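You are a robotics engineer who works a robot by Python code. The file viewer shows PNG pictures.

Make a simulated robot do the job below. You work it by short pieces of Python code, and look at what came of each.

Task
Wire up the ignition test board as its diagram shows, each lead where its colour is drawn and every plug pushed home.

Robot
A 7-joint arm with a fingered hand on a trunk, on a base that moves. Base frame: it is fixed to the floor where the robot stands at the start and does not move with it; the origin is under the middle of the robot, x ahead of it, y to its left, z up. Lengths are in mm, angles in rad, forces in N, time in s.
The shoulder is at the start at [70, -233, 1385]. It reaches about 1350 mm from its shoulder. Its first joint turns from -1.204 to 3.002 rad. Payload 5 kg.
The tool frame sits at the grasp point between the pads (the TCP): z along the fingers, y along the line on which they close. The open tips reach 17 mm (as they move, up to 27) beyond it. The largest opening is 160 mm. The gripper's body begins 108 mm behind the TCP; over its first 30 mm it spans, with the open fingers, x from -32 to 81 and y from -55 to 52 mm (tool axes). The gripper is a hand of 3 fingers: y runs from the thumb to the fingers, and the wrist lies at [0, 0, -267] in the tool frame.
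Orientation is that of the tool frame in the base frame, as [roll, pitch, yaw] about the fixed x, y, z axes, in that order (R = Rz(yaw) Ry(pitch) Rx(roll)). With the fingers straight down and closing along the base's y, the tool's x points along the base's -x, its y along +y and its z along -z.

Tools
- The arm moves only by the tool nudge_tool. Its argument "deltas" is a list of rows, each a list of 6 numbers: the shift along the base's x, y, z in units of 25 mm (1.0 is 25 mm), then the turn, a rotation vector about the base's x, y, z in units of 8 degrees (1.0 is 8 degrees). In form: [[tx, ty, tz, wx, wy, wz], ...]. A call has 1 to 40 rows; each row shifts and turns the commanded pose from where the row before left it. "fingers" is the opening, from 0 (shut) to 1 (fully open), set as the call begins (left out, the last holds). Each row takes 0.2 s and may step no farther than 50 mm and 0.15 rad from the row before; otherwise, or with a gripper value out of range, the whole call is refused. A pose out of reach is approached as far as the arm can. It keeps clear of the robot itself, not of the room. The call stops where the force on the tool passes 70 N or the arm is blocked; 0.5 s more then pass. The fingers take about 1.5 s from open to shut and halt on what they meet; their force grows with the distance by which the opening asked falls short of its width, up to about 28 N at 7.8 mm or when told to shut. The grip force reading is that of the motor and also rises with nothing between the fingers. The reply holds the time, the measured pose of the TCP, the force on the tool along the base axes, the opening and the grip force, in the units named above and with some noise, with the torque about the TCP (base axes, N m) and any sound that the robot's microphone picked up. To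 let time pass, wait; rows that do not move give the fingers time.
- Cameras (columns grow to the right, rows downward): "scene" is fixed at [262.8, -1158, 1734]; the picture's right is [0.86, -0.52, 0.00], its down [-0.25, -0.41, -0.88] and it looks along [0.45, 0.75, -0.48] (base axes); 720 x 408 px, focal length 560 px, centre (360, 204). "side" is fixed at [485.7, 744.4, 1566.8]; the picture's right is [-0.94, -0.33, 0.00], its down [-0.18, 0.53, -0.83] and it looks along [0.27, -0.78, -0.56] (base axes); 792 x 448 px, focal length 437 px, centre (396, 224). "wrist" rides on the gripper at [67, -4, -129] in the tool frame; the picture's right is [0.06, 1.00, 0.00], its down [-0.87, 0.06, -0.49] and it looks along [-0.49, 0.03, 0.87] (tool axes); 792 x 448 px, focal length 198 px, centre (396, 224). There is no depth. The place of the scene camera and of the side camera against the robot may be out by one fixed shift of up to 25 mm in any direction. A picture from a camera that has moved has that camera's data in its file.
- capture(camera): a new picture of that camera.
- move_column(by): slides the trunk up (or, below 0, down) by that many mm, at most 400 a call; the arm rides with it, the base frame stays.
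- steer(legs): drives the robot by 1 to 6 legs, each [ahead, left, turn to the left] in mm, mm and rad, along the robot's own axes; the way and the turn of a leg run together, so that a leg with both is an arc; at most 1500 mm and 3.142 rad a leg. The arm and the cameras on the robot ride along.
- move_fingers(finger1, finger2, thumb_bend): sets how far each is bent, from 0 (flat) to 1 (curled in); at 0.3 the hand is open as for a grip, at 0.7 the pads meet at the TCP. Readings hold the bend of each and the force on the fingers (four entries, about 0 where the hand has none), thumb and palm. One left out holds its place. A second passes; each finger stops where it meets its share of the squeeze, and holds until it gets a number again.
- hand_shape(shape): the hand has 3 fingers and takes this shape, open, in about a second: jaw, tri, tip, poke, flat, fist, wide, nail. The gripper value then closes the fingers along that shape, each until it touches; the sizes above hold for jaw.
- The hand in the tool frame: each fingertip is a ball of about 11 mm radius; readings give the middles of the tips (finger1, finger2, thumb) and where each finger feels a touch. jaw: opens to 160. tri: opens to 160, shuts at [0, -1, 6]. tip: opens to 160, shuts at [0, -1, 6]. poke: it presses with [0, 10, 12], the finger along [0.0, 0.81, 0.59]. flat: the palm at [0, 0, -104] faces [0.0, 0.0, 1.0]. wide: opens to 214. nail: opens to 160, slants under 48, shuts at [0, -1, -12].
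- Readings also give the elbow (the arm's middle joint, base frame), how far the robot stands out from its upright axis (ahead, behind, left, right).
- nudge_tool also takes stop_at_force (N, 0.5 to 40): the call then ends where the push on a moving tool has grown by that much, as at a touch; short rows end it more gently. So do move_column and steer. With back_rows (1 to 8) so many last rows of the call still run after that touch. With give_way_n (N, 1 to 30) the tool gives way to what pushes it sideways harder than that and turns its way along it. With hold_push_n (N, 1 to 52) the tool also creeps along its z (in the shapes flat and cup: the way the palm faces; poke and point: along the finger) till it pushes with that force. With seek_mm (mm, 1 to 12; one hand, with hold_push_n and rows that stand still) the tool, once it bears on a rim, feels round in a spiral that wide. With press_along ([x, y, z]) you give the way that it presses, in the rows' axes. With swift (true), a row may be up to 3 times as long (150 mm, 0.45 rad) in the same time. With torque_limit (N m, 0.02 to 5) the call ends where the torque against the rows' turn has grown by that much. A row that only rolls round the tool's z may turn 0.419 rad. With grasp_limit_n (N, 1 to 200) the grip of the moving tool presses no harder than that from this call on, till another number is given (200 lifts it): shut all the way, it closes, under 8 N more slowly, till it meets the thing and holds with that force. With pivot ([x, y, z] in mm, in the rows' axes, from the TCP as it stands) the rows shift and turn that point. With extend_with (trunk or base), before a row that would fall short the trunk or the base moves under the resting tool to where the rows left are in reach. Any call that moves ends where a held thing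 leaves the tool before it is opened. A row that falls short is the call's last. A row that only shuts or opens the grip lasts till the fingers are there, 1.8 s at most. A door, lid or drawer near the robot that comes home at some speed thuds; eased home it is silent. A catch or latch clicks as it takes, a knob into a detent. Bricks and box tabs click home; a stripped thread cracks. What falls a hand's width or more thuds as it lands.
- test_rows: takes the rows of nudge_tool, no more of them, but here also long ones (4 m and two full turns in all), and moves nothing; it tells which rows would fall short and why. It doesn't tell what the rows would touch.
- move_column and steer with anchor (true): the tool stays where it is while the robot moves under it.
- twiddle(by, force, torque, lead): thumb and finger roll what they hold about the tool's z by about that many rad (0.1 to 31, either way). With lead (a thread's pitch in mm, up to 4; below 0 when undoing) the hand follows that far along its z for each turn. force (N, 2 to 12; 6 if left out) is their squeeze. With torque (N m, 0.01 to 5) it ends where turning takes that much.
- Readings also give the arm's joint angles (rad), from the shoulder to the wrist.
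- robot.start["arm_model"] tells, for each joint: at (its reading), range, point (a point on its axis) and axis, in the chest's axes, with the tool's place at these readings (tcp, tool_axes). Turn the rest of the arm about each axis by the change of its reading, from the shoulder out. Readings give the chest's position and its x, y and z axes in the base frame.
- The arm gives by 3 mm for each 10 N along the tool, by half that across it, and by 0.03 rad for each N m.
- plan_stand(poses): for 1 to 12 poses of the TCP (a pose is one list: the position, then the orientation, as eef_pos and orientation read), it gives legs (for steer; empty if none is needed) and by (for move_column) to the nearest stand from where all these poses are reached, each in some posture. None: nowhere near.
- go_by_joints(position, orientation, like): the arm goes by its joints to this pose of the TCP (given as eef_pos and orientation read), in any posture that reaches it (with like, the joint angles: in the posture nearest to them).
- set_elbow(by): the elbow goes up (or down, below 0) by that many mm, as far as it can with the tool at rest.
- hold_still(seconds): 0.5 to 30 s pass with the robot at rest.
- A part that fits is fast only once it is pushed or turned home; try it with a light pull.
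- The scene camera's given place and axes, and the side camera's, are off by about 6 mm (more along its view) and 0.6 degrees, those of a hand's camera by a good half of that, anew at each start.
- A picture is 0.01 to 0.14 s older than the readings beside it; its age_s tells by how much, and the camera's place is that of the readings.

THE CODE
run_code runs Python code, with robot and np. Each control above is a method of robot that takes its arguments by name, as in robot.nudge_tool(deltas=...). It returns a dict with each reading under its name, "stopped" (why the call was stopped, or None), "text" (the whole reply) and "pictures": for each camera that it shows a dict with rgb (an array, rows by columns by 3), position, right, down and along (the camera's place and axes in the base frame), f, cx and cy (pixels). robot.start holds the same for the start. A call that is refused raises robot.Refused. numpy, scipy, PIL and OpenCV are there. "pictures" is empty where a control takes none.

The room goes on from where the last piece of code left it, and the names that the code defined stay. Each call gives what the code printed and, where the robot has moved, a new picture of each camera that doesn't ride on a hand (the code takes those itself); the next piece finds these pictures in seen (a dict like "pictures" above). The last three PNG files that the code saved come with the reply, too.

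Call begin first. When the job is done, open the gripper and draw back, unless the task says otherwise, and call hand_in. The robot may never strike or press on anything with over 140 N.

Request:
begin()

```text
The code runs in /workdir/runs/start0.
time_s: 0.0
eef_pos: [505.6, 197.5, 1292.1]
orientation: [3.139, 0.0, -3.14]
ft_force: [0.0, -1.0, -0.4]
wrist_torque: [-0.02, 0.0, -0.01]
width: 159.7
grasp_force: 0.1
shape: jaw
bend: [0.3, 0.3, 0.3]
finger forces: [0.0, 0.0, 0.1, 0.0, 0.0, 0.0]
fingertips: [[16.0, 89.6, 7.5], [-15.5, 89.9, 7.2], [-0.5, -91.6, 5.0]]
joint angles: [2.426, 0.04, -1.85, 2.0, -0.956, 0.668, 2.053]
elbow: [449.5, -217.2, 1802.3]
trunk travel left (down, up): [-775.0, 165.0]
robot x, y, heading: [-3.4, 1.5, 0.005]
stands out: [570.0, 280.0, 300.0, 314.0]
chest position: [4.7, -1.4, 1385.8]
chest axes: [[1.0, 0.0, -0.0036], [0.0, 1.0, 0.0012], [0.0036, -0.0012, 1.0]]
at 0 s; pictures: scene, side
```

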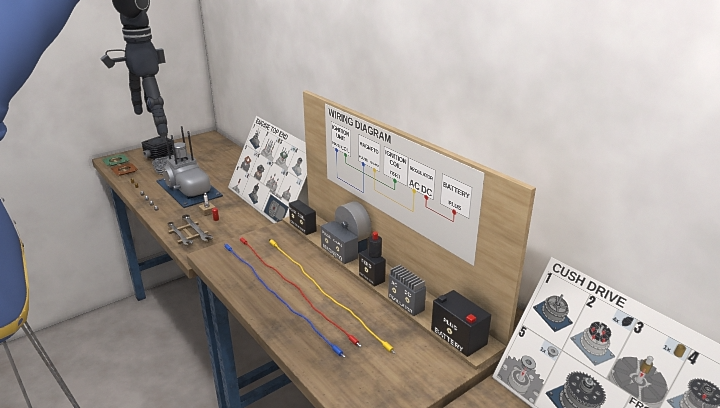

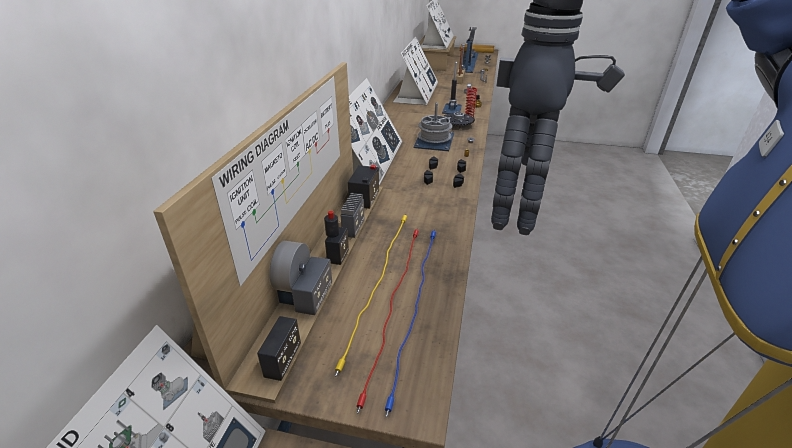

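```python
from PIL import Image
import cv2, json
print({k:(v if k not in('pictures','text') else None) for k,v in robot.start.items()})
def save(p,name,box=None,s=1):
    im=Image.fromarray(p['rgb'])
    if box: im=im.crop(box)
    if s!=1: im=im.resize((int(im.width*s),int(im.height*s)),Image.LANCZOS)
    im.save(name)
P0=robot.start['pictures']
for k,v in P0.items(): print(k,{a:b for a,b in v.items() if a!='rgb'})
r=robot.capture(camera='wrist')
print(r['text'])
w=r['pictures']['wrist']
print({a:b for a,b in w.items() if a!='rgb'})
save(w,'w.png',s=1.5)
save(P0['scene'],'sc.png',(200,80,540,400),4)
save(P0['side'],'sd.png',(150,60,480,448),3.5)
```

```text
{'stopped': None, 'text': None, 'time_s': 0.0, 'eef_pos': [505.6, 197.5, 1292.1], 'orientation': [3.139, 0.0, -3.14], 'ft_force': [0.0, -1.0, -0.4], 'wrist_torque': [-0.02, 0.0, -0.01], 'width': 159.7, 'grasp_force': 0.1, 'shape': 'jaw', 'bend': [0.3, 0.3, 0.3], 'finger forces': [0.0, 0.0, 0.1, 0.0, 0.0, 0.0], 'fingertips': [[16.0, 89.6, 7.5], [-15.5, 89.9, 7.2], [-0.5, -91.6, 5.0]], 'joint angles': [2.426, 0.04, -1.85, 2.0, -0.956, 0.668, 2.053], 'elbow': [449.5, -217.2, 1802.3], 'trunk travel left (down, up)': [-775.0, 165.0], 'robot x, y, heading': [-3.4, 1.5, 0.005], 'stands out': [570.0, 280.0, 300.0, 314.0], 'chest position': [4.7, -1.4, 1385.8], 'chest axes': [[1.0, 0.0, -0.0036], [0.0, 1.0, 0.0012], [0.0036, -0.0012, 1.0]], 'pictures': None, 'arm_model': {'at': [2.42583, 0.03944, -1.85092, 1.99962, -0.95644, 0.66916, 2.05198], 'range': [[-1.15192, 2.96706], [-0.40143, 2.56563], [-2.56563, 2.56563], [0.03491, 2.51327], [-1.46608, 1.46608], [-2.00713, 2.00713], [-3.00197, 3.00197]], 'point': [[65.0, -143.7, 0.9], [65.0, -231.6, 1.0], [175.0, -238.1, 128.5], [440.5, -217.1, 420.1], [441.7, 173.8, 251.1], [493.9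, 200.8, 177.5], [494.3, 200.7, 122.5]], 'axis': [[0.0, -1.0, 0.0012], [0.757, -0.0008, -0.6535], [0.653, -0.0386, 0.7564], [-0.7203, 0.277, 0.6359], [0.6912, 0.3642, 0.6242], [-0.4632, 0.8863, -0.0042], [0.0064, -0.0013, -1.0]], 'slides': [False, False, False, False, False, False, False], 'tcp': [495.6, 200.4, -89.2], 'tool_axes': [[-1.0, -0.0005, -0.0064], [-0.0005, 1.0, -0.0013], [0.0064, -0.0013, -1.0]]}}
scene {'position': array([  262.8, -1158. ,  1734. ]), 'right': array([ 0.8564, -0.5163,  0.    ]), 'down': array([-0.248 , -0.4113, -0.8771]), 'along': array([ 0.4528,  0.7512, -0.4803]), 'f': 560.5, 'cx': 360.0, 'cy': 204.0, 'age_s': 0.074}
wrist {'position': array([ 438.5,  193.8, 1421.4]), 'right': array([-0.0632,  0.998 ,  0.0012]), 'down': array([0.8692, 0.0544, 0.4914]), 'along': array([ 0.4904,  0.0321, -0.8709]), 'f': 198.4, 'cx': 396.0, 'cy': 224.0, 'age_s': 0.033}
side {'position': array([ 485.7,  744.4, 1566.8]), 'right': array([-0.945, -0.327,  0.   ]), 'down': array([-0.1842,  0.5324, -0.8262]), 'along': array([ 0.2702, -0.7808, -0.5634]), 'f': 436.9, 'cx': 396.0, 'cy': 224.0, 'age_s': 0.087}
taken
{'position': array([ 438.5,  193.8, 1421.4]), 'right': array([-0.0632,  0.998 ,  0.0012]), 'down': array([0.8692, 0.0544, 0.4914]), 'along': array([ 0.4904,  0.0321, -0.8709]), 'f': 198.4, 'cx': 396.0, 'cy': 224.0, 'age_s': 0.033}
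at 0 s; pictures: w.png, sc.png, sd.png
```

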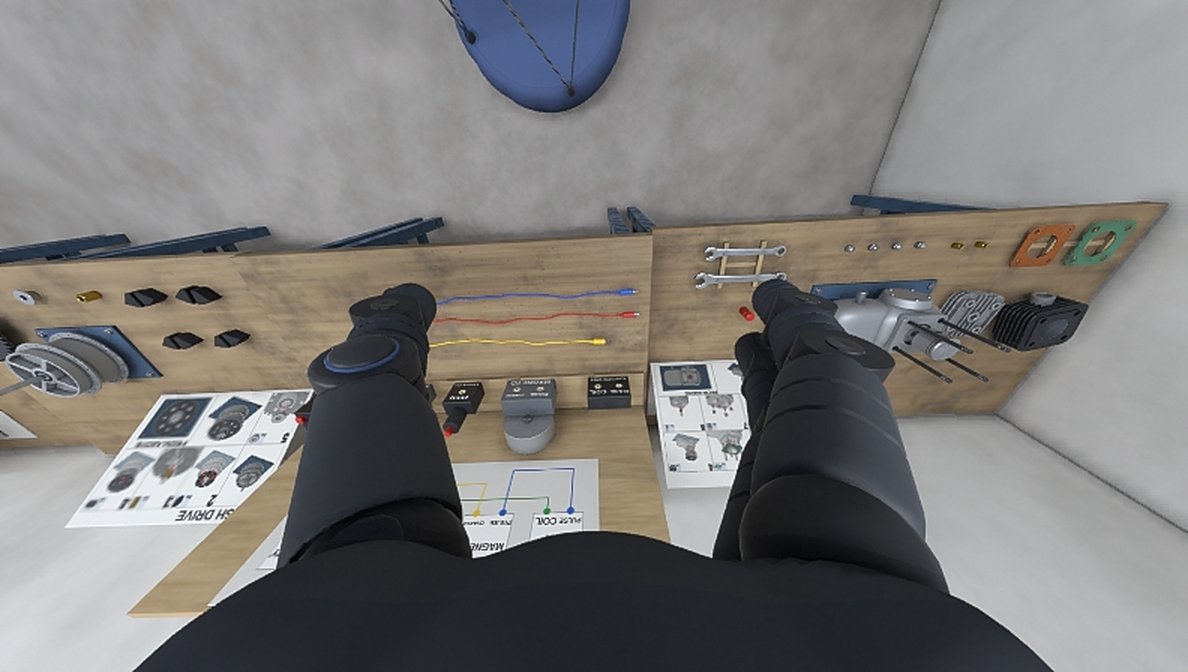

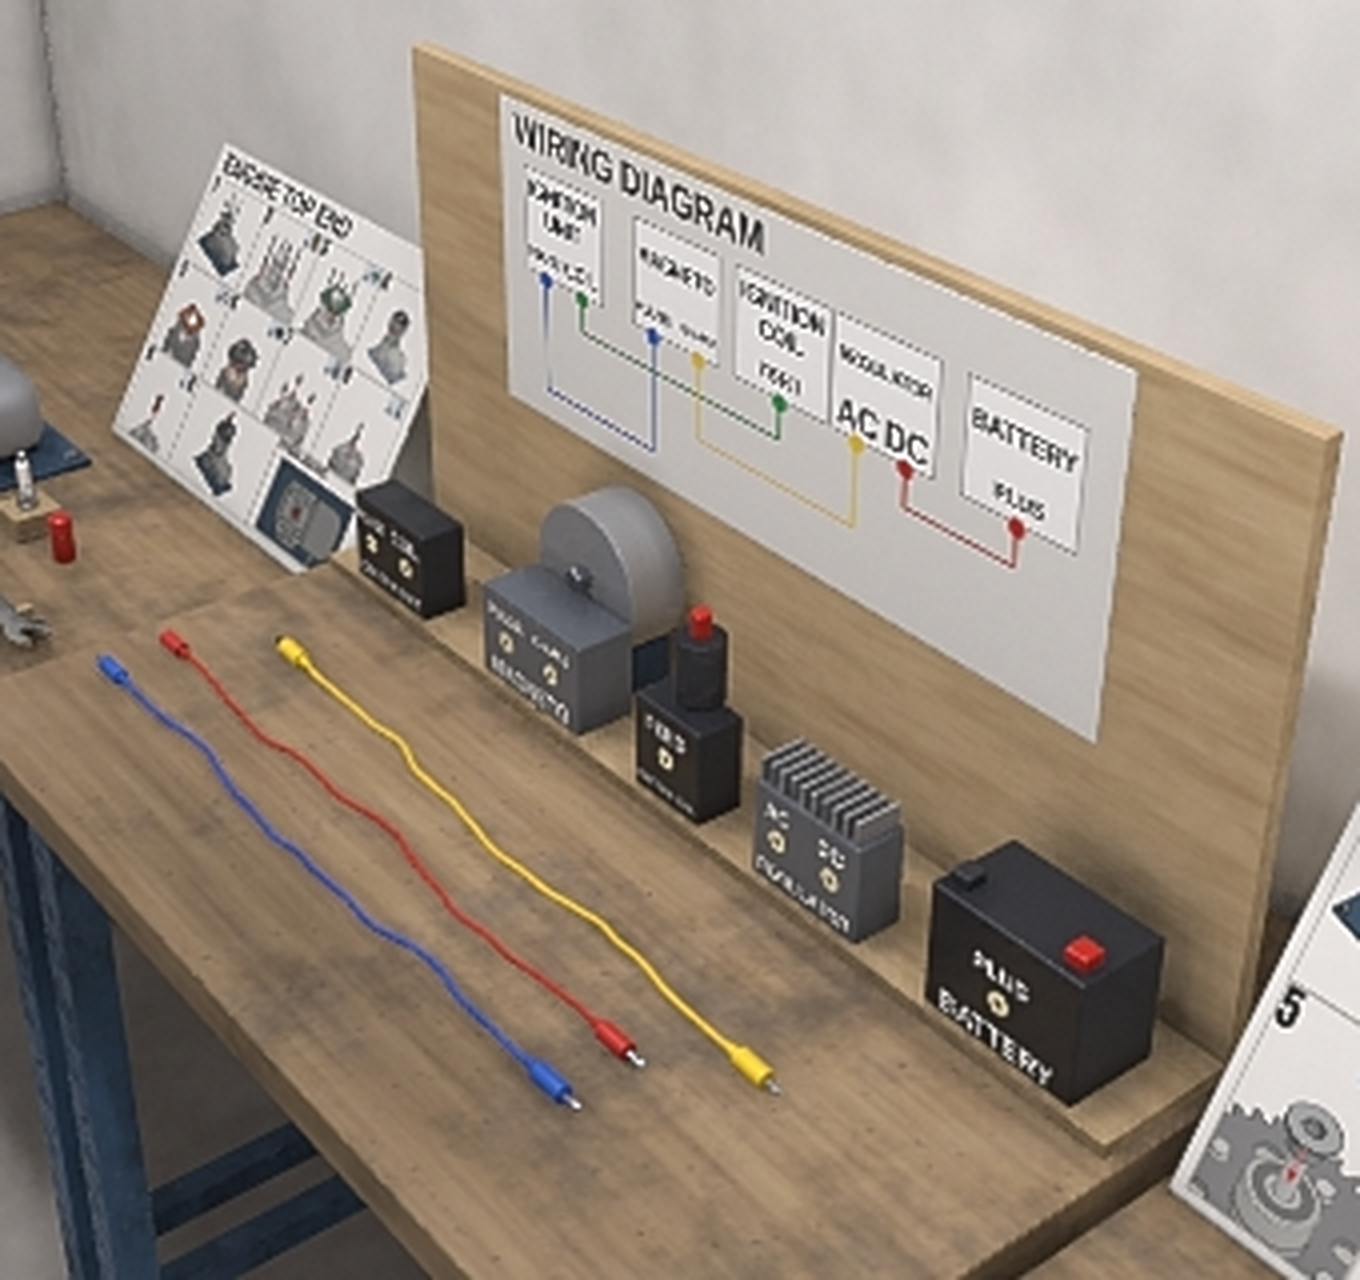

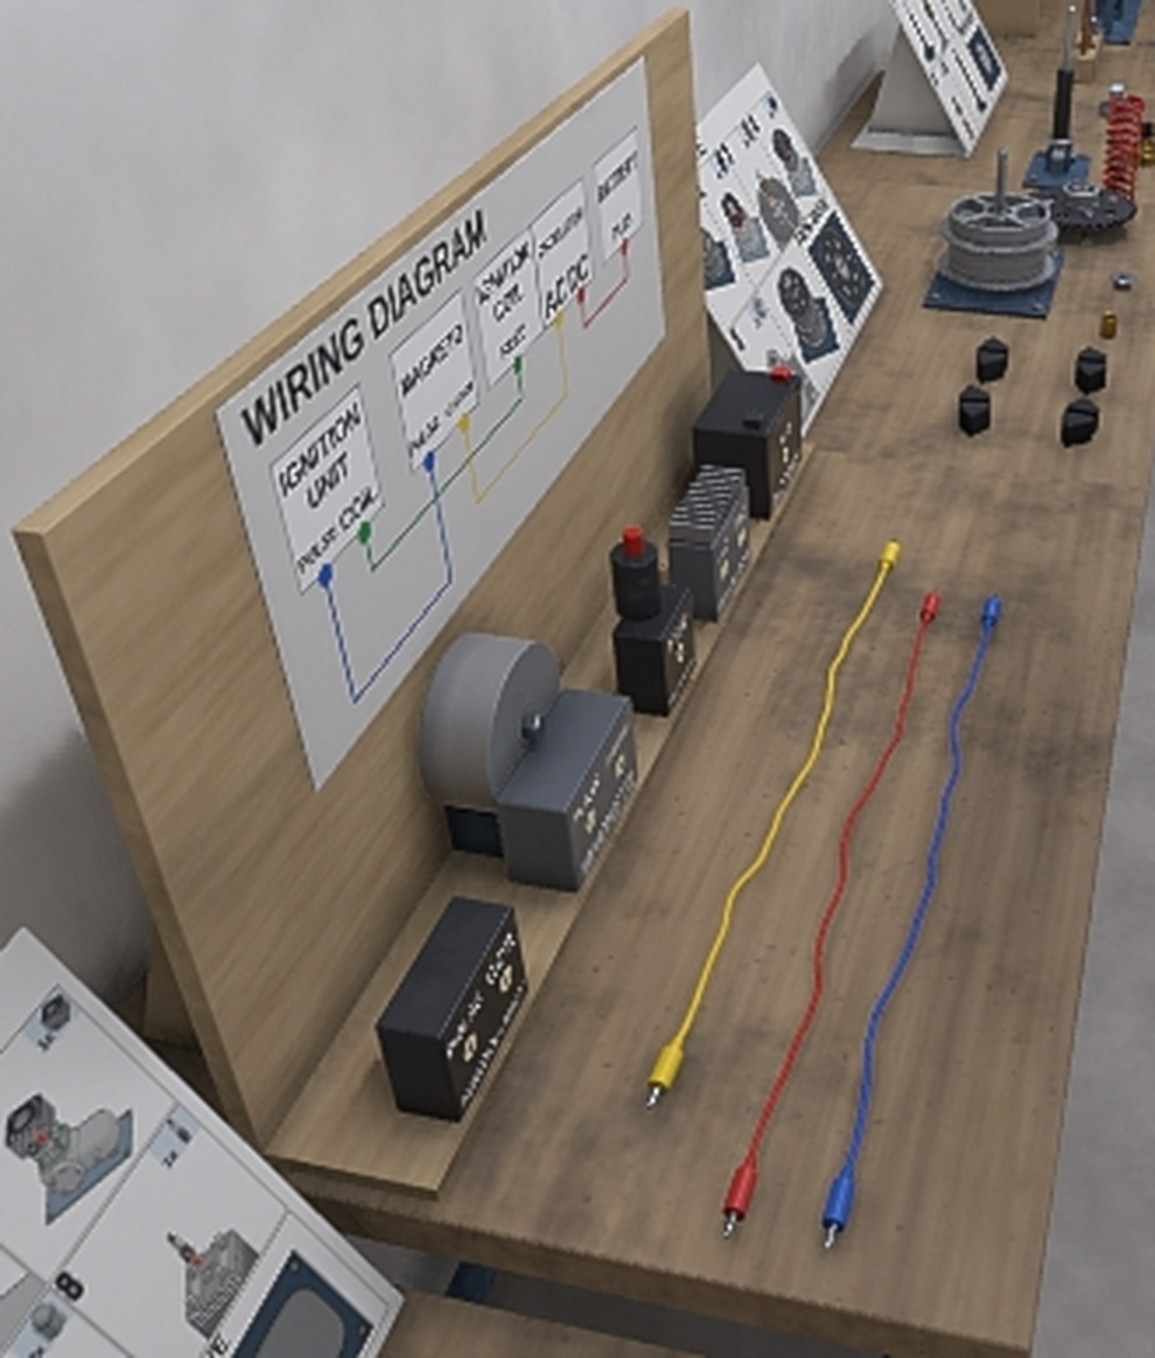

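```python
from scipy.spatial.transform import Rotation as Rot
np.set_printoptions(precision=2,suppress=True,linewidth=160)
def ray(p,u,v):
    d=p['along']+p['right']*(u-p['cx'])/p['f']+p['down']*(v-p['cy'])/p['f']
    return np.array(p['position'],float),d/np.linalg.norm(d)
def tri(obs):
    A=np.zeros((3,3));b=np.zeros(3);rs=[]
    for p,u,v in obs:
        o,d=ray(p,u,v);M=np.eye(3)-np.outer(d,d);A+=M;b+=M@o;rs.append((o,M))
    x=np.linalg.solve(A,b)
    return x,[round(float(np.linalg.norm(M@(x-o))),1) for o,M in rs]
def proj(p,X):
    d=np.array(X,float)-p['position'];z=d@p['along']
    return np.array([p['cx']+p['f']*(d@p['right'])/z,p['cy']+p['f']*(d@p['down'])/z])
def onz(p,u,v,z):
    o,d=ray(p,u,v);return o+d*(z-o[2])/d[2]
def onx(p,u,v,x):
    o,d=ray(p,u,v);return o+d*(x-o[0])/d[0]
sc=lambda a,b:(P0['scene'],200+a/4,80+b/4)
sd=lambda a,b:(P0['side'],150+a/3.5,60+b/3.5)
wr=lambda a,b:(w,a/1.5,b/1.5)
for n,o in dict(blueL=[sc(112,668),sd(838,1200),wr(627,292)],redL=[sc(174,644),sd(740,1190),wr(628,314)],yelL=[sc(291,651),sd(665,1068),wr(597,342)],
  blueR=[sc(548,1083),sd(990,610)],redR=[sc(613,1040),sd(931,605)],yelR=[sc(750,1066),sd(890,553)],
  iuP=[sc(372,543),sd(470,1048),wr(619,387)],iuC=[sc(405,568),sd(505,978),wr(597,388)],mgP=[sc(505,642),sd(590,818),wr(540,388)],mgC=[sc(550,674),sd(620,768),wr(516,389)],
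  feed=[sc(666,758),sd(680,652),wr(462,391)],plus=[sc(997,1003),sd(785,452)],boardTL=[sc(415,48),sd(40,535)],boardTR=[sc(1325,437),sd(688,12)]).items():
    print(n,*tri(o))
save(P0['scene'],'sc.png',None,2)
save(P0['side'],'sd.png',None,2)
```

```text
blueL [663.1  276.97 805.31] [6.7, 3.5, 8.0]
redL [716.64 286.86 803.58] [6.7, 2.4, 7.3]
yelL [790.33 224.75 806.71] [8.1, 0.9, 8.9]
blueR [ 725.55 -290.29  807.98] [2.4, 2.4]
redR [ 775.21 -279.7   808.99] [1.9, 1.9]
yelR [ 832.17 -341.62  810.83] [2.2, 2.2]
iuP [885.49 280.44 850.02] [9.3, 2.5, 11.1]
iuC [890.97 228.89 851.21] [9.8, 1.3, 10.7]
mgP [904.44  90.94 851.64] [7.8, 2.0, 6.9]
mgC [910.74  34.84 850.98] [6.3, 1.0, 7.2]
feed [925.92 -97.95 852.24] [5.6, 1.2, 6.0]
plus [ 957.95 -409.52  853.69] [2.9, 2.9]
boardTL [ 977.06  352.79 1218.53] [6.3, 6.3]
boardTR [1066.87 -484.69 1225.77] [1.4, 1.4]
at 0 s; pictures: sc.png, sd.png
```

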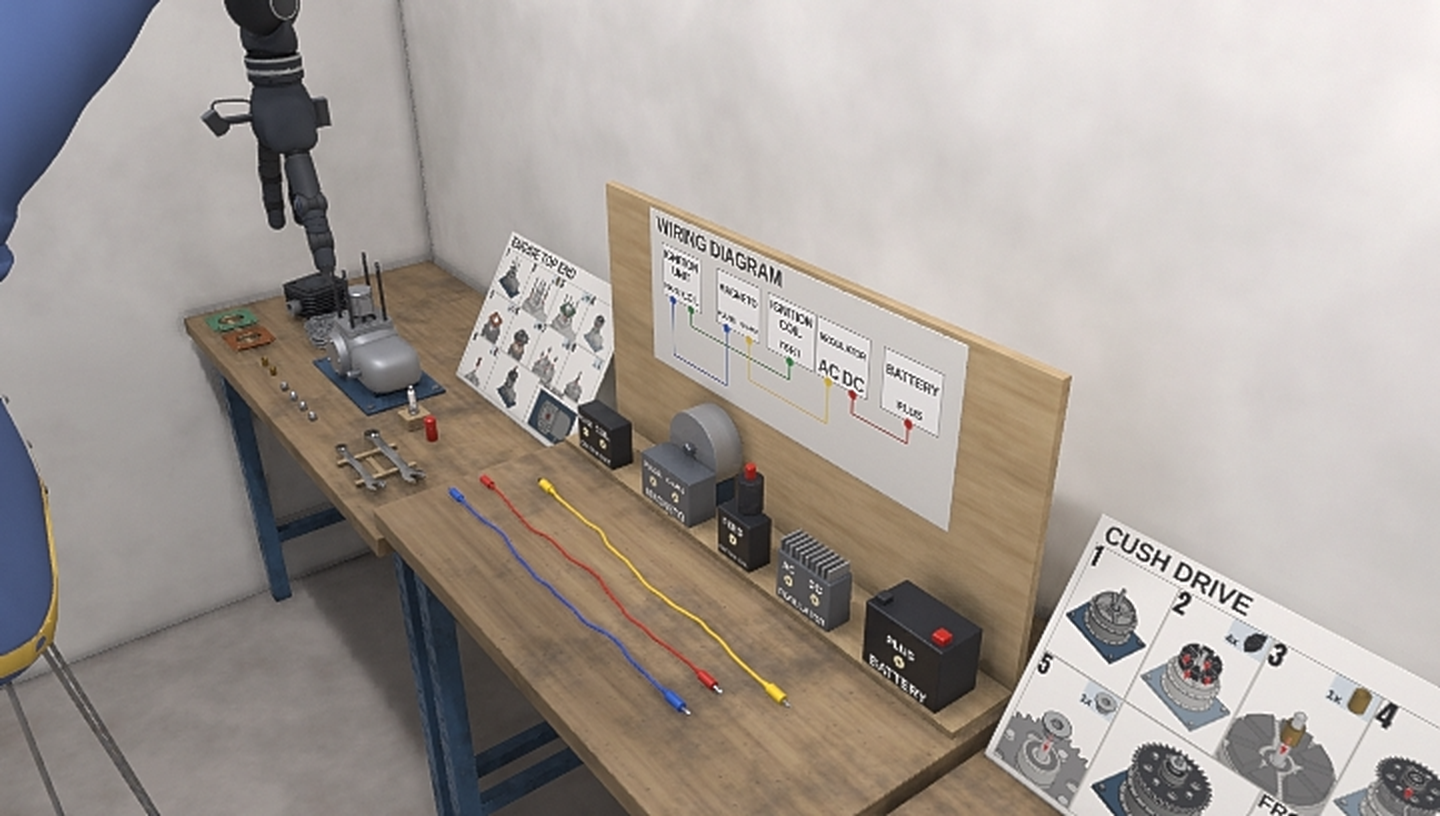

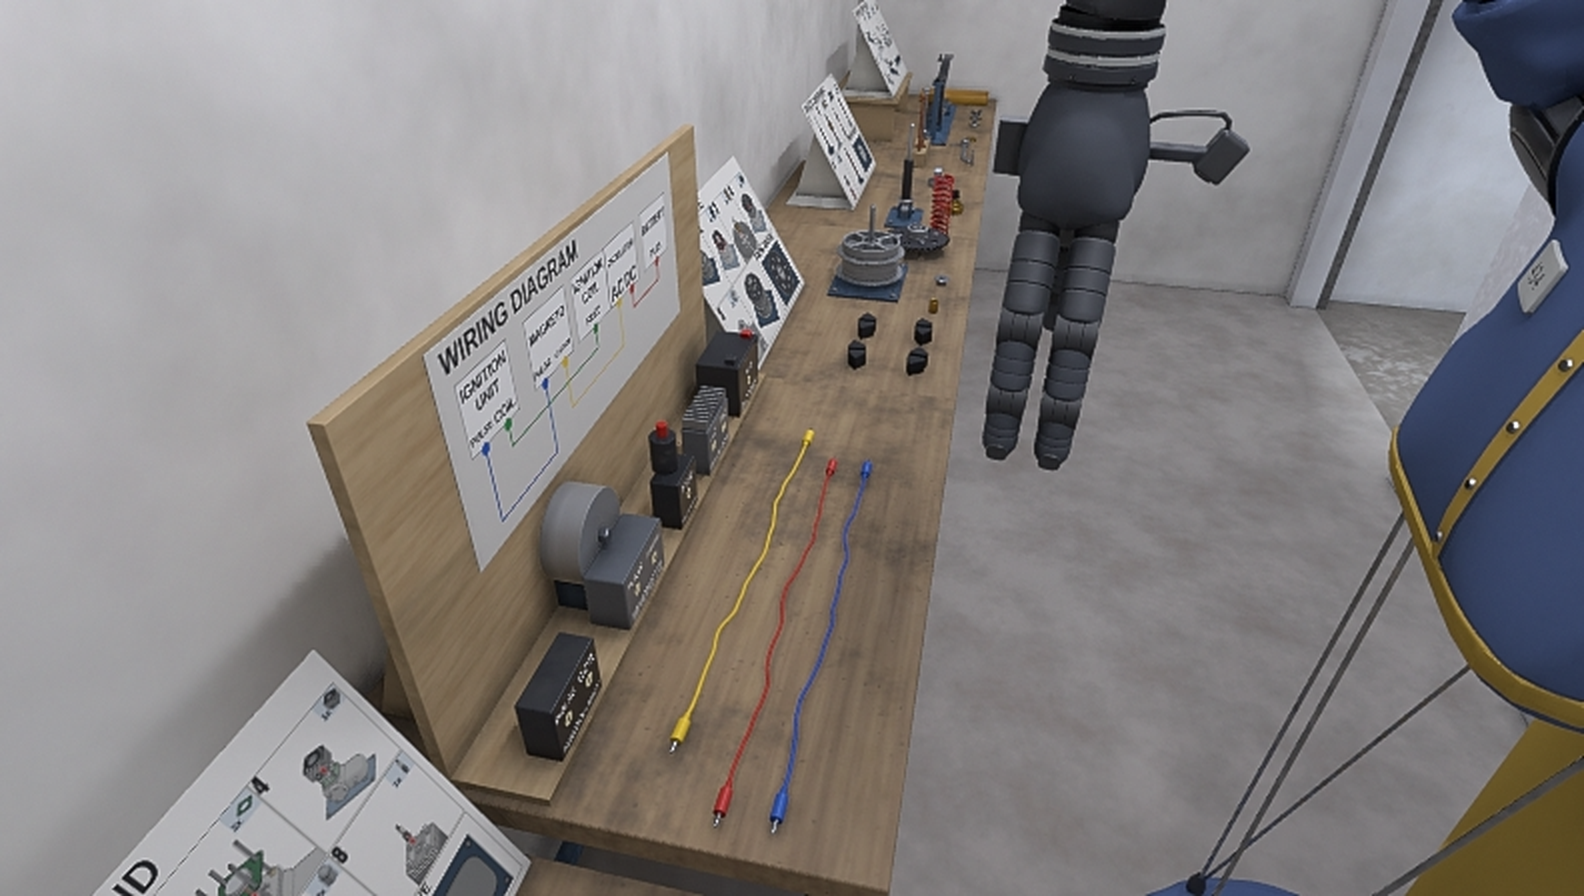

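```python
S={'r':robot.start}
def keep(r,pr=True):
    S['r']=r
    if pr: print('t',r['time_s'],'pos',r['eef_pos'],'ori',r['orientation'],'F',r['ft_force'],'w',r['width'],'gf',r['grasp_force'],'stop',r['stopped'])
    return r
def cap(c='wrist'):
    return robot.capture(camera=c)['pictures'][c]
ims=[]
for shp in ['tip','tri','nail']:
    r=keep(robot.hand_shape(shape=shp)); print(shp,r['fingertips'],r['bend'])
    for f in [0.25,0.09]:
        r=keep(robot.nudge_tool(deltas=[[0]*6]*4,fingers=f)); print(shp,f,r['fingertips'],r['bend'])
    a=cap('wrist');b=cap('side');c=cap('scene')
    ims.append(np.hstack([np.array(Image.fromarray(a['rgb']).crop((246,100,546,400)).resize((450,450),Image.LANCZOS)),np.array(Image.fromarray(b['rgb']).crop((420,30,645,255)).resize((450,450),Image.LANCZOS)),np.array(Image.fromarray(c['rgb']).crop((70,10,220,160)).resize((450,450),Image.LANCZOS))]))
Image.fromarray(np.vstack(ims)).save('shapes.png')
print(r['text'])
```

```text
t 0.9 pos [505.2, 197.3, 1292.2] ori [3.139, -0.002, -3.14] F [-0.4, -0.6, 0.0] w 159.7 gf 0.0 stop None
tip [[16.0, 89.6, 7.5], [-15.5, 89.9, 7.2], [-0.5, -91.6, 5.0]] [0.3, 0.3, 0.3]
t 4.8 pos [504.4, 201.0, 1291.8] ori [3.139, -0.002, -3.14] F [-0.8, -0.4, 0.6] w 40.3 gf 0.0 stop None
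tip 0.25 [[15.1, 30.7, 5.7], [-16.0, 30.9, 6.0], [-0.1, -32.0, 4.9]] [0.6, 0.6, 0.6]
t 6.5 pos [504.4, 200.9, 1291.8] ori [3.139, -0.002, -3.14] F [0.6, 0.2, -0.1] w 13.3 gf 0.1 stop None
tip 0.09 [[14.7, 17.8, 6.5], [-15.1, 18.0, 7.4], [0.0, -18.9, 4.2]] [0.66, 0.66, 0.67]
t 7.5 pos [504.4, 200.9, 1291.9] ori [3.139, -0.002, -3.14] F [-0.6, -0.1, 0.0] w 159.7 gf 0.1 stop None
tri [[15.1, 89.7, 7.4], [-14.8, 89.1, 7.0], [-0.8, -88.8, 6.1]] [0.31, 0.31, 0.32]
t 10.7 pos [504.4, 200.9, 1291.9] ori [3.139, -0.002, -3.14] F [0.3, 0.3, 0.0] w 40.7 gf 0.1 stop None
tri 0.25 [[15.1, 29.4, 5.9], [-15.0, 29.3, 5.8], [-0.1, -32.1, 5.6]] [0.6, 0.6, 0.6]
t 12.4 pos [504.4, 200.9, 1291.9] ori [3.139, -0.002, -3.14] F [-0.2, 0.3, 0.7] w 14.8 gf 0.0 stop None
tri 0.09 [[14.8, 18.3, 6.0], [-15.0, 17.1, 6.3], [0.0, -18.4, 5.1]] [0.66, 0.66, 0.66]
t 13.3 pos [504.4, 200.9, 1291.9] ori [3.139, -0.002, -3.14] F [0.5, 0.3, 1.1] w 159.0 gf 0.0 stop None
nail [[15.5, 87.1, 8.1], [-14.6, 87.6, 8.3], [0.6, -91.0, 5.9]] [0.32, 0.32, 0.31]
t 16.6 pos [504.4, 200.9, 1291.8] ori [3.139, -0.002, -3.14] F [-0.4, 0.3, 0.1] w 38.0 gf 0.1 stop None
nail 0.25 [[14.9, 30.2, -12.2], [-15.0, 30.4, -12.3], [-0.3, -31.7, -13.2]] [0.65, 0.65, 0.5]
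t 18.4 pos [504.4, 200.9, 1291.8] ori [3.139, -0.002, -3.14] F [-1.0, -0.5, -0.5] w 14.0 gf 0.1 stop None
nail 0.09 [[14.4, 16.7, -11.3], [-15.2, 18.2, -13.0], [0.0, -19.4, -13.7]] [0.72, 0.72, 0.57]
time_s: 18.4
eef_pos: [504.4, 200.9, 1291.8]
orientation: [3.139, -0.002, -3.14]
ft_force: [-1.0, -0.5, -0.5]
mean force: [0.12, -0.05, 0.01]
wrist_torque: [-0.01, 0.01, -0.03]
width: 14.0
grasp_force: 0.1
shape: nail
bend: [0.72, 0.72, 0.57]
finger forces: [0.1, 0.1, 0.1, 0.1, 0.0, 0.0]
fingertips: [[14.4, 16.7, -11.3], [-15.2, 18.2, -13.0], [0.0, -19.4, -13.7]]
joint angles: [2.426, 0.038, -1.848, 2.0, -0.956, 0.67, 2.054]
elbow: [444.7, -217.6, 1805.0]
joints allow a turn about the tool's z of: [1.047, -5.236]
trunk travel left (down, up): [-775.0, 165.0]
robot x, y, heading: [-3.4, 1.5, 0.005]
stands out: [568.0, 280.0, 281.0, 314.0]
chest position: [4.7, -1.4, 1385.8]
chest axes: [[1.0, 0.0, -0.0036], [0.0, 1.0, 0.0012], [0.0036, -0.0012, 1.0]]
at 18 s; pictures: scene, side, shapes.png
```

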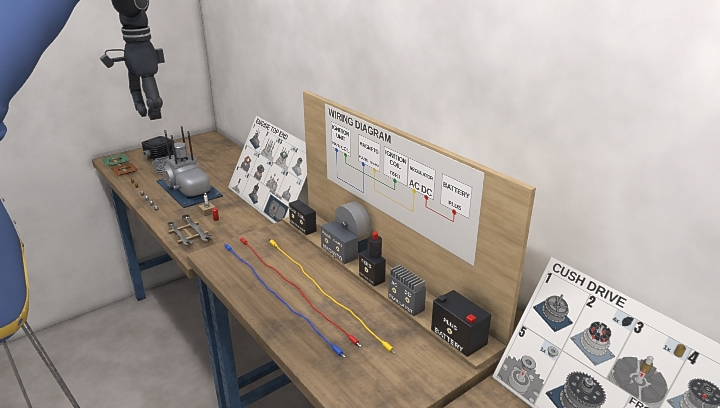

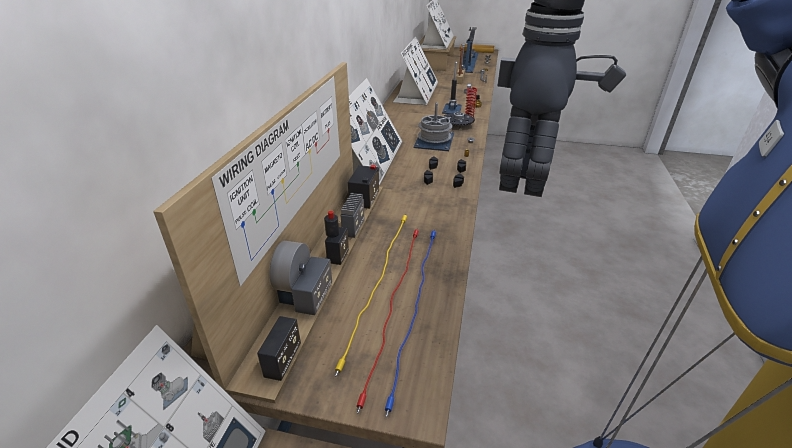

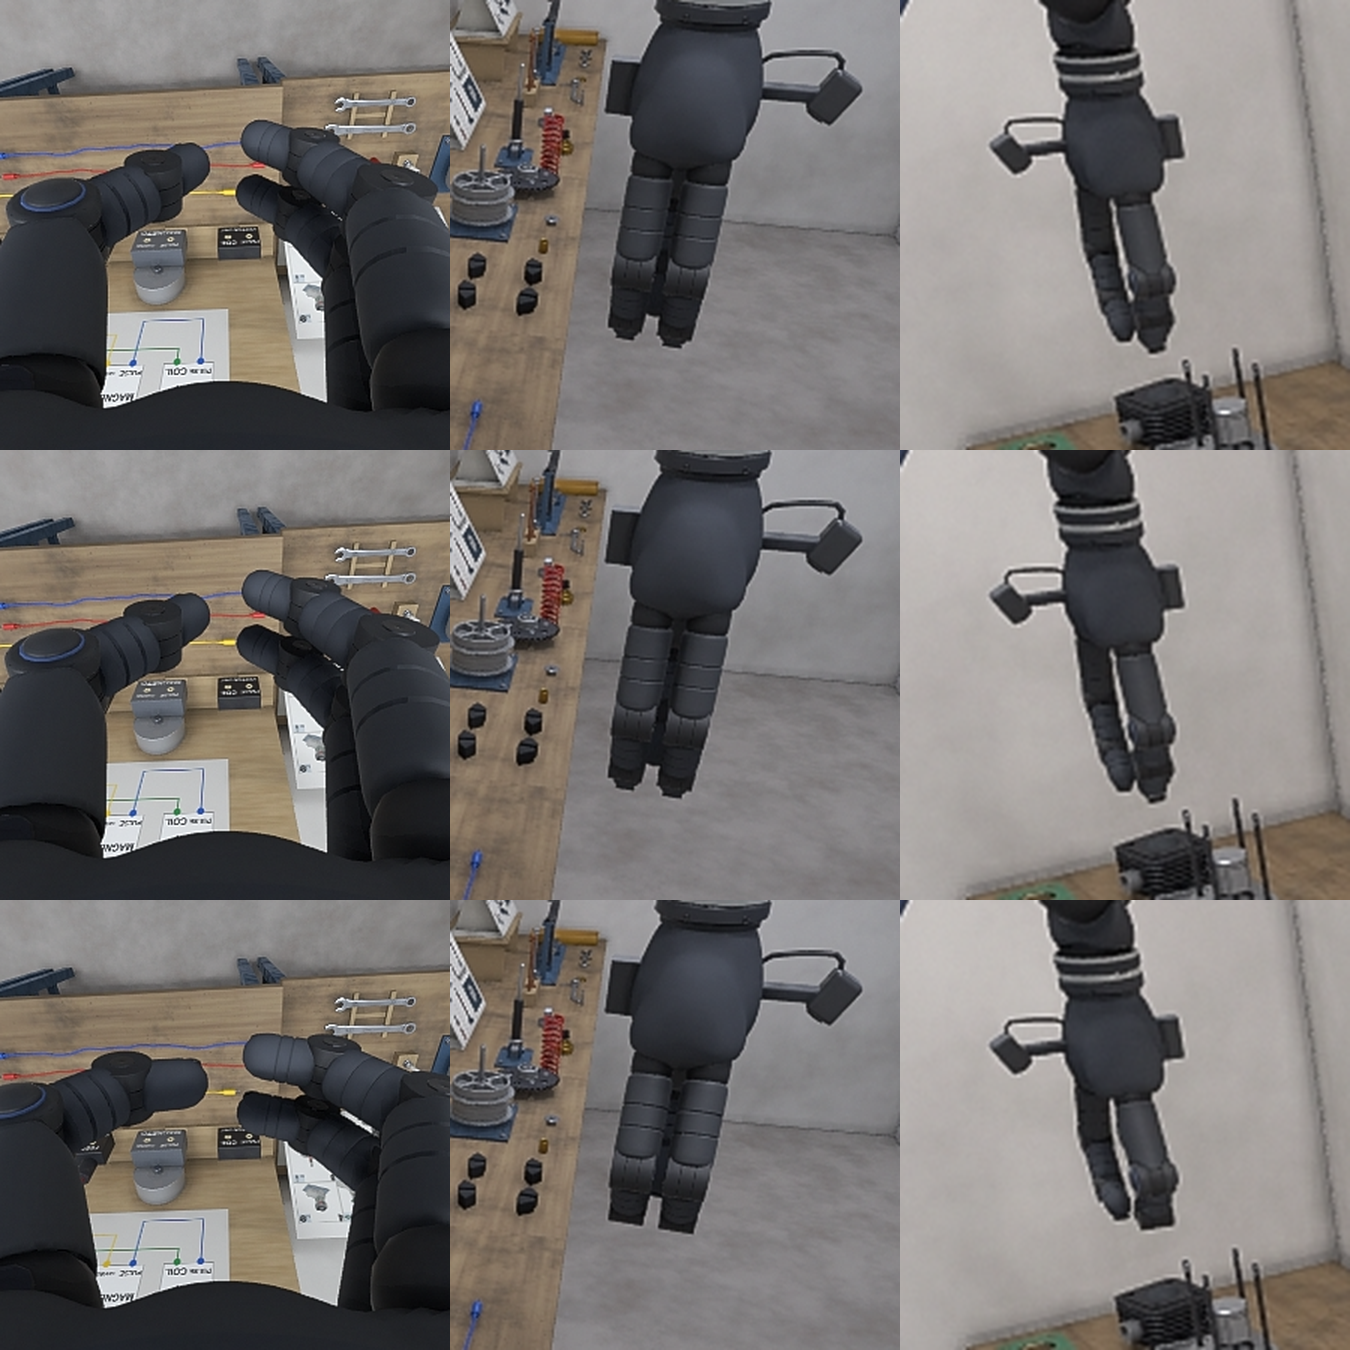

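```python
def Rm(r=None):
    r=r or S['r']; return Rot.from_euler('xyz',r['orientation']).as_matrix()
def Pm(r=None):
    r=r or S['r']; return np.array(r['eef_pos'],float)
def Rh(psi,tilt=0,roll=0):
    # psi: heading of -tool x (deg); tilt: fingers lean forward along heading (deg)
    R0=np.diag([-1.,1,-1])
    return Rot.from_euler('z',psi,degrees=True).as_matrix()@Rot.from_euler('x',roll,degrees=True).as_matrix()@Rot.from_euler('y',-tilt,degrees=True).as_matrix()@R0
def rows_to(p,R=None,step=35,astep=0.11,p0=None,R0=None):
    p0=Pm() if p0 is None else p0; R0=Rm() if R0 is None else R0
    dp=np.array(p,float)-p0
    rv=np.zeros(3) if R is None else Rot.from_matrix(R@R0.T).as_rotvec()
    n=int(max(1,np.ceil(np.linalg.norm(dp)/step),np.ceil(np.linalg.norm(rv)/astep)))
    return [list(np.r_[dp/n/25,np.degrees(rv)/n/8]) for _ in range(n)]
def goto(p,R=None,step=35,astep=0.11,pr=True,**kw):
    rows=rows_to(p,R,step,astep)
    while rows:
        r=keep(robot.nudge_tool(deltas=rows[:40],**kw),pr); rows=rows[40:]
        if r['stopped']: break
    return r
def still(n=3,pr=True,**kw):
    return keep(robot.nudge_tool(deltas=[[0]*6]*n,**kw),pr)
def test(p,R=None):
    r=robot.test_rows(deltas=rows_to(p,R,200,0.3)); print(r['text'])
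VIEWS=[]
def look(name='w.png',box=None,s=1.6):
    p=cap('wrist'); p['P']=Pm(); p['R']=Rm(); VIEWS.append(p)
    if name: save(p,name,box,s)
    print('view',len(VIEWS)-1)
    return p
keep(robot.hand_shape(shape='jaw'))
test([680,230,900],Rh(6))
goto([640,220,1000],Rh(6))
goto([700,240,880],Rh(6))
still()
print(S['r']['text'])
look()
```

```text
t 19.2 pos [504.4, 200.9, 1291.8] ori [3.139, -0.002, -3.14] F [-0.8, 0.5, -0.5] w 160.0 gf 0.1 stop None
every row is in reach
fingertips at the last pose, as now bent (base frame): [[655.0, 316.0, 893.0], [685.0, 319.0, 893.0], [689.0, 138.0, 895.0]]
t 21.8 pos [638.0, 219.9, 1000.5] ori [-3.135, -0.002, -3.038] F [-0.5, 0.5, -0.3] w 159.3 gf 0.0 stop None
t 23.7 pos [703.4, 236.7, 877.4] ori [3.14, -0.001, -3.038] F [0.1, -0.7, 0.1] w 159.3 gf 0.1 stop None
t 24.4 pos [703.4, 236.7, 877.5] ori [3.14, -0.001, -3.038] F [0.0, 0.2, 0.6] w 159.3 gf 0.0 stop None
time_s: 24.4
eef_pos: [703.4, 236.7, 877.5]
orientation: [3.14, -0.001, -3.038]
ft_force: [0.0, 0.2, 0.6]
mean force: [-0.09, 0.06, -0.5]
wrist_torque: [-0.02, -0.04, 0.05]
width: 159.3
grasp_force: 0.0
shape: jaw
bend: [0.3, 0.3, 0.3]
finger forces: [0.1, 0.0, 0.0, 0.0, 0.0, 0.0]
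fingertips: [[15.1, 89.3, 6.1], [-15.2, 89.2, 6.9], [0.8, -92.8, 5.8]]
joint angles: [1.766, -0.154, -2.18, 1.499, -0.942, 0.229, 1.564]
elbow: [612.3, -118.4, 1472.9]
joints allow a turn about the tool's z of: [1.571, -4.712]
trunk travel left (down, up): [-775.0, 165.0]
robot x, y, heading: [-3.4, 1.5, 0.005]
stands out: [752.0, 280.0, 341.0, 313.0]
chest position: [6.6, 0.0, 1387.5]
chest axes: [[1.0, 0.0, -0.0051], [0.0, 1.0, 0.0006], [0.0051, -0.0006, 1.0]]
view 0
at 24 s; pictures: scene, side, w.png
```

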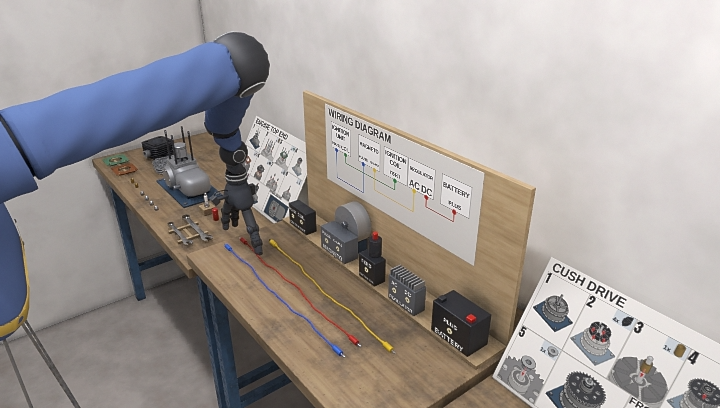

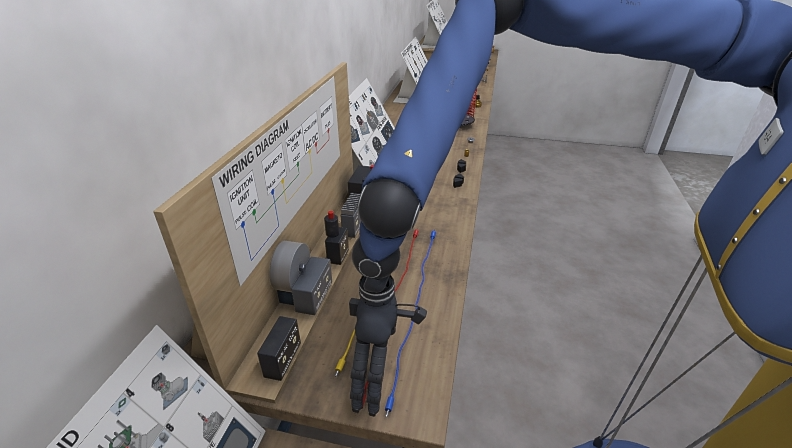

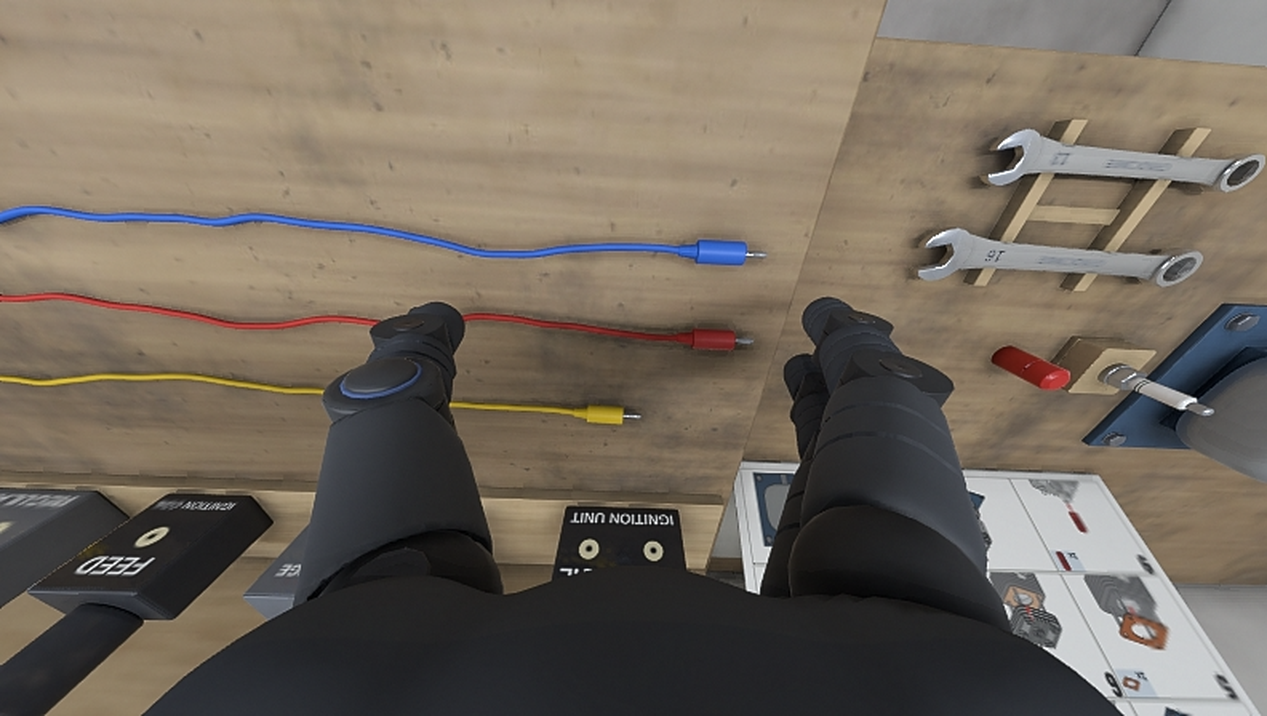

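```python
def goto2(p,R=None,tol=0.7,pr=True,**kw):
    r=goto(p,R,pr=False,**kw)
    for i in range(3):
        if r['stopped']: break
        e=np.linalg.norm(Pm()-p); a=0 if R is None else np.linalg.norm(Rot.from_matrix(R@Rm().T).as_rotvec())
        if e<tol and a<0.006: break
        r=keep(robot.nudge_tool(deltas=rows_to(p,R)+[[0]*6]),False)
    return keep(r,pr)
nb=np.array([np.cos(np.radians(6)),np.sin(np.radians(6)),0]); ub=np.array([-nb[1],nb[0],0]); ez=np.array([0,0,1.])
SK0=dict(iuP=[885,280,851],iuC=[891,229,851],mgP=[904,91,851],mgC=[911,35,851],feed=[926,-98,852],AC=[939,-222,852],DC=[945,-277,852],plus=[958,-409,853])
SK0={k:np.array(v,float) for k,v in SK0.items()}
ims=[]
for k,c in [('iu',(SK0['iuP']+SK0['iuC'])/2),('mg',(SK0['mgP']+SK0['mgC'])/2),('feed',SK0['feed']),('reg',(SK0['AC']+SK0['DC'])/2),('plus',SK0['plus'])]:
    goto2(c-65*nb+ez*25,Rh(6,25)); still(2,False)
    p=look(None); ims.append(p['rgb'][::-1,::-1]); print(S['r']['joint angles'],S['r']['elbow'])
ims.append(np.zeros_like(ims[0]))
Image.fromarray(np.vstack([np.hstack(ims[i:i+2]) for i in (0,2,4)])).save('m.png')
```

```text
t 27.8 pos [823.5, 247.5, 875.6] ori [3.132, 0.434, -3.04] F [0.2, 0.2, -0.5] w 159.3 gf 0.0 stop None
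view 1
[1.696, -0.134, -2.152, 1.454, -0.949, -0.248, 1.503] [621.0, -126.2, 1434.0]
t 32.7 pos [845.5, 56.0, 874.9] ori [3.141, 0.436, -3.028] F [-0.8, 0.4, -0.2] w 159.3 gf 0.1 stop None
view 2
[1.71, 0.19, -2.173, 1.674, -0.89, -0.349, 1.339] [625.4, -312.1, 1445.3]
t 34.7 pos [861.2, -105.0, 877.0] ori [3.141, 0.434, -3.037] F [-0.3, 0.4, 0.7] w 159.3 gf 0.2 stop None
view 3
[1.716, 0.466, -2.182, 1.759, -0.831, -0.374, 1.126] [582.5, -459.3, 1440.6]
t 38.6 pos [878.3, -256.8, 875.6] ori [3.141, 0.439, -3.036] F [0.0, 0.0, -0.2] w 159.3 gf 0.0 stop None
view 4
[1.7, 0.709, -2.173, 1.747, -0.763, -0.339, 0.857] [515.7, -575.5, 1425.3]
t 41.5 pos [893.2, -416.3, 878.1] ori [-3.14, 0.44, -3.037] F [0.6, 0.0, -0.2] w 159.3 gf 0.0 stop None
view 5
[1.693, 0.909, -2.157, 1.653, -0.716, -0.225, 0.59] [436.2, -655.6, 1413.6]
at 42 s; pictures: scene, side, m.png
```

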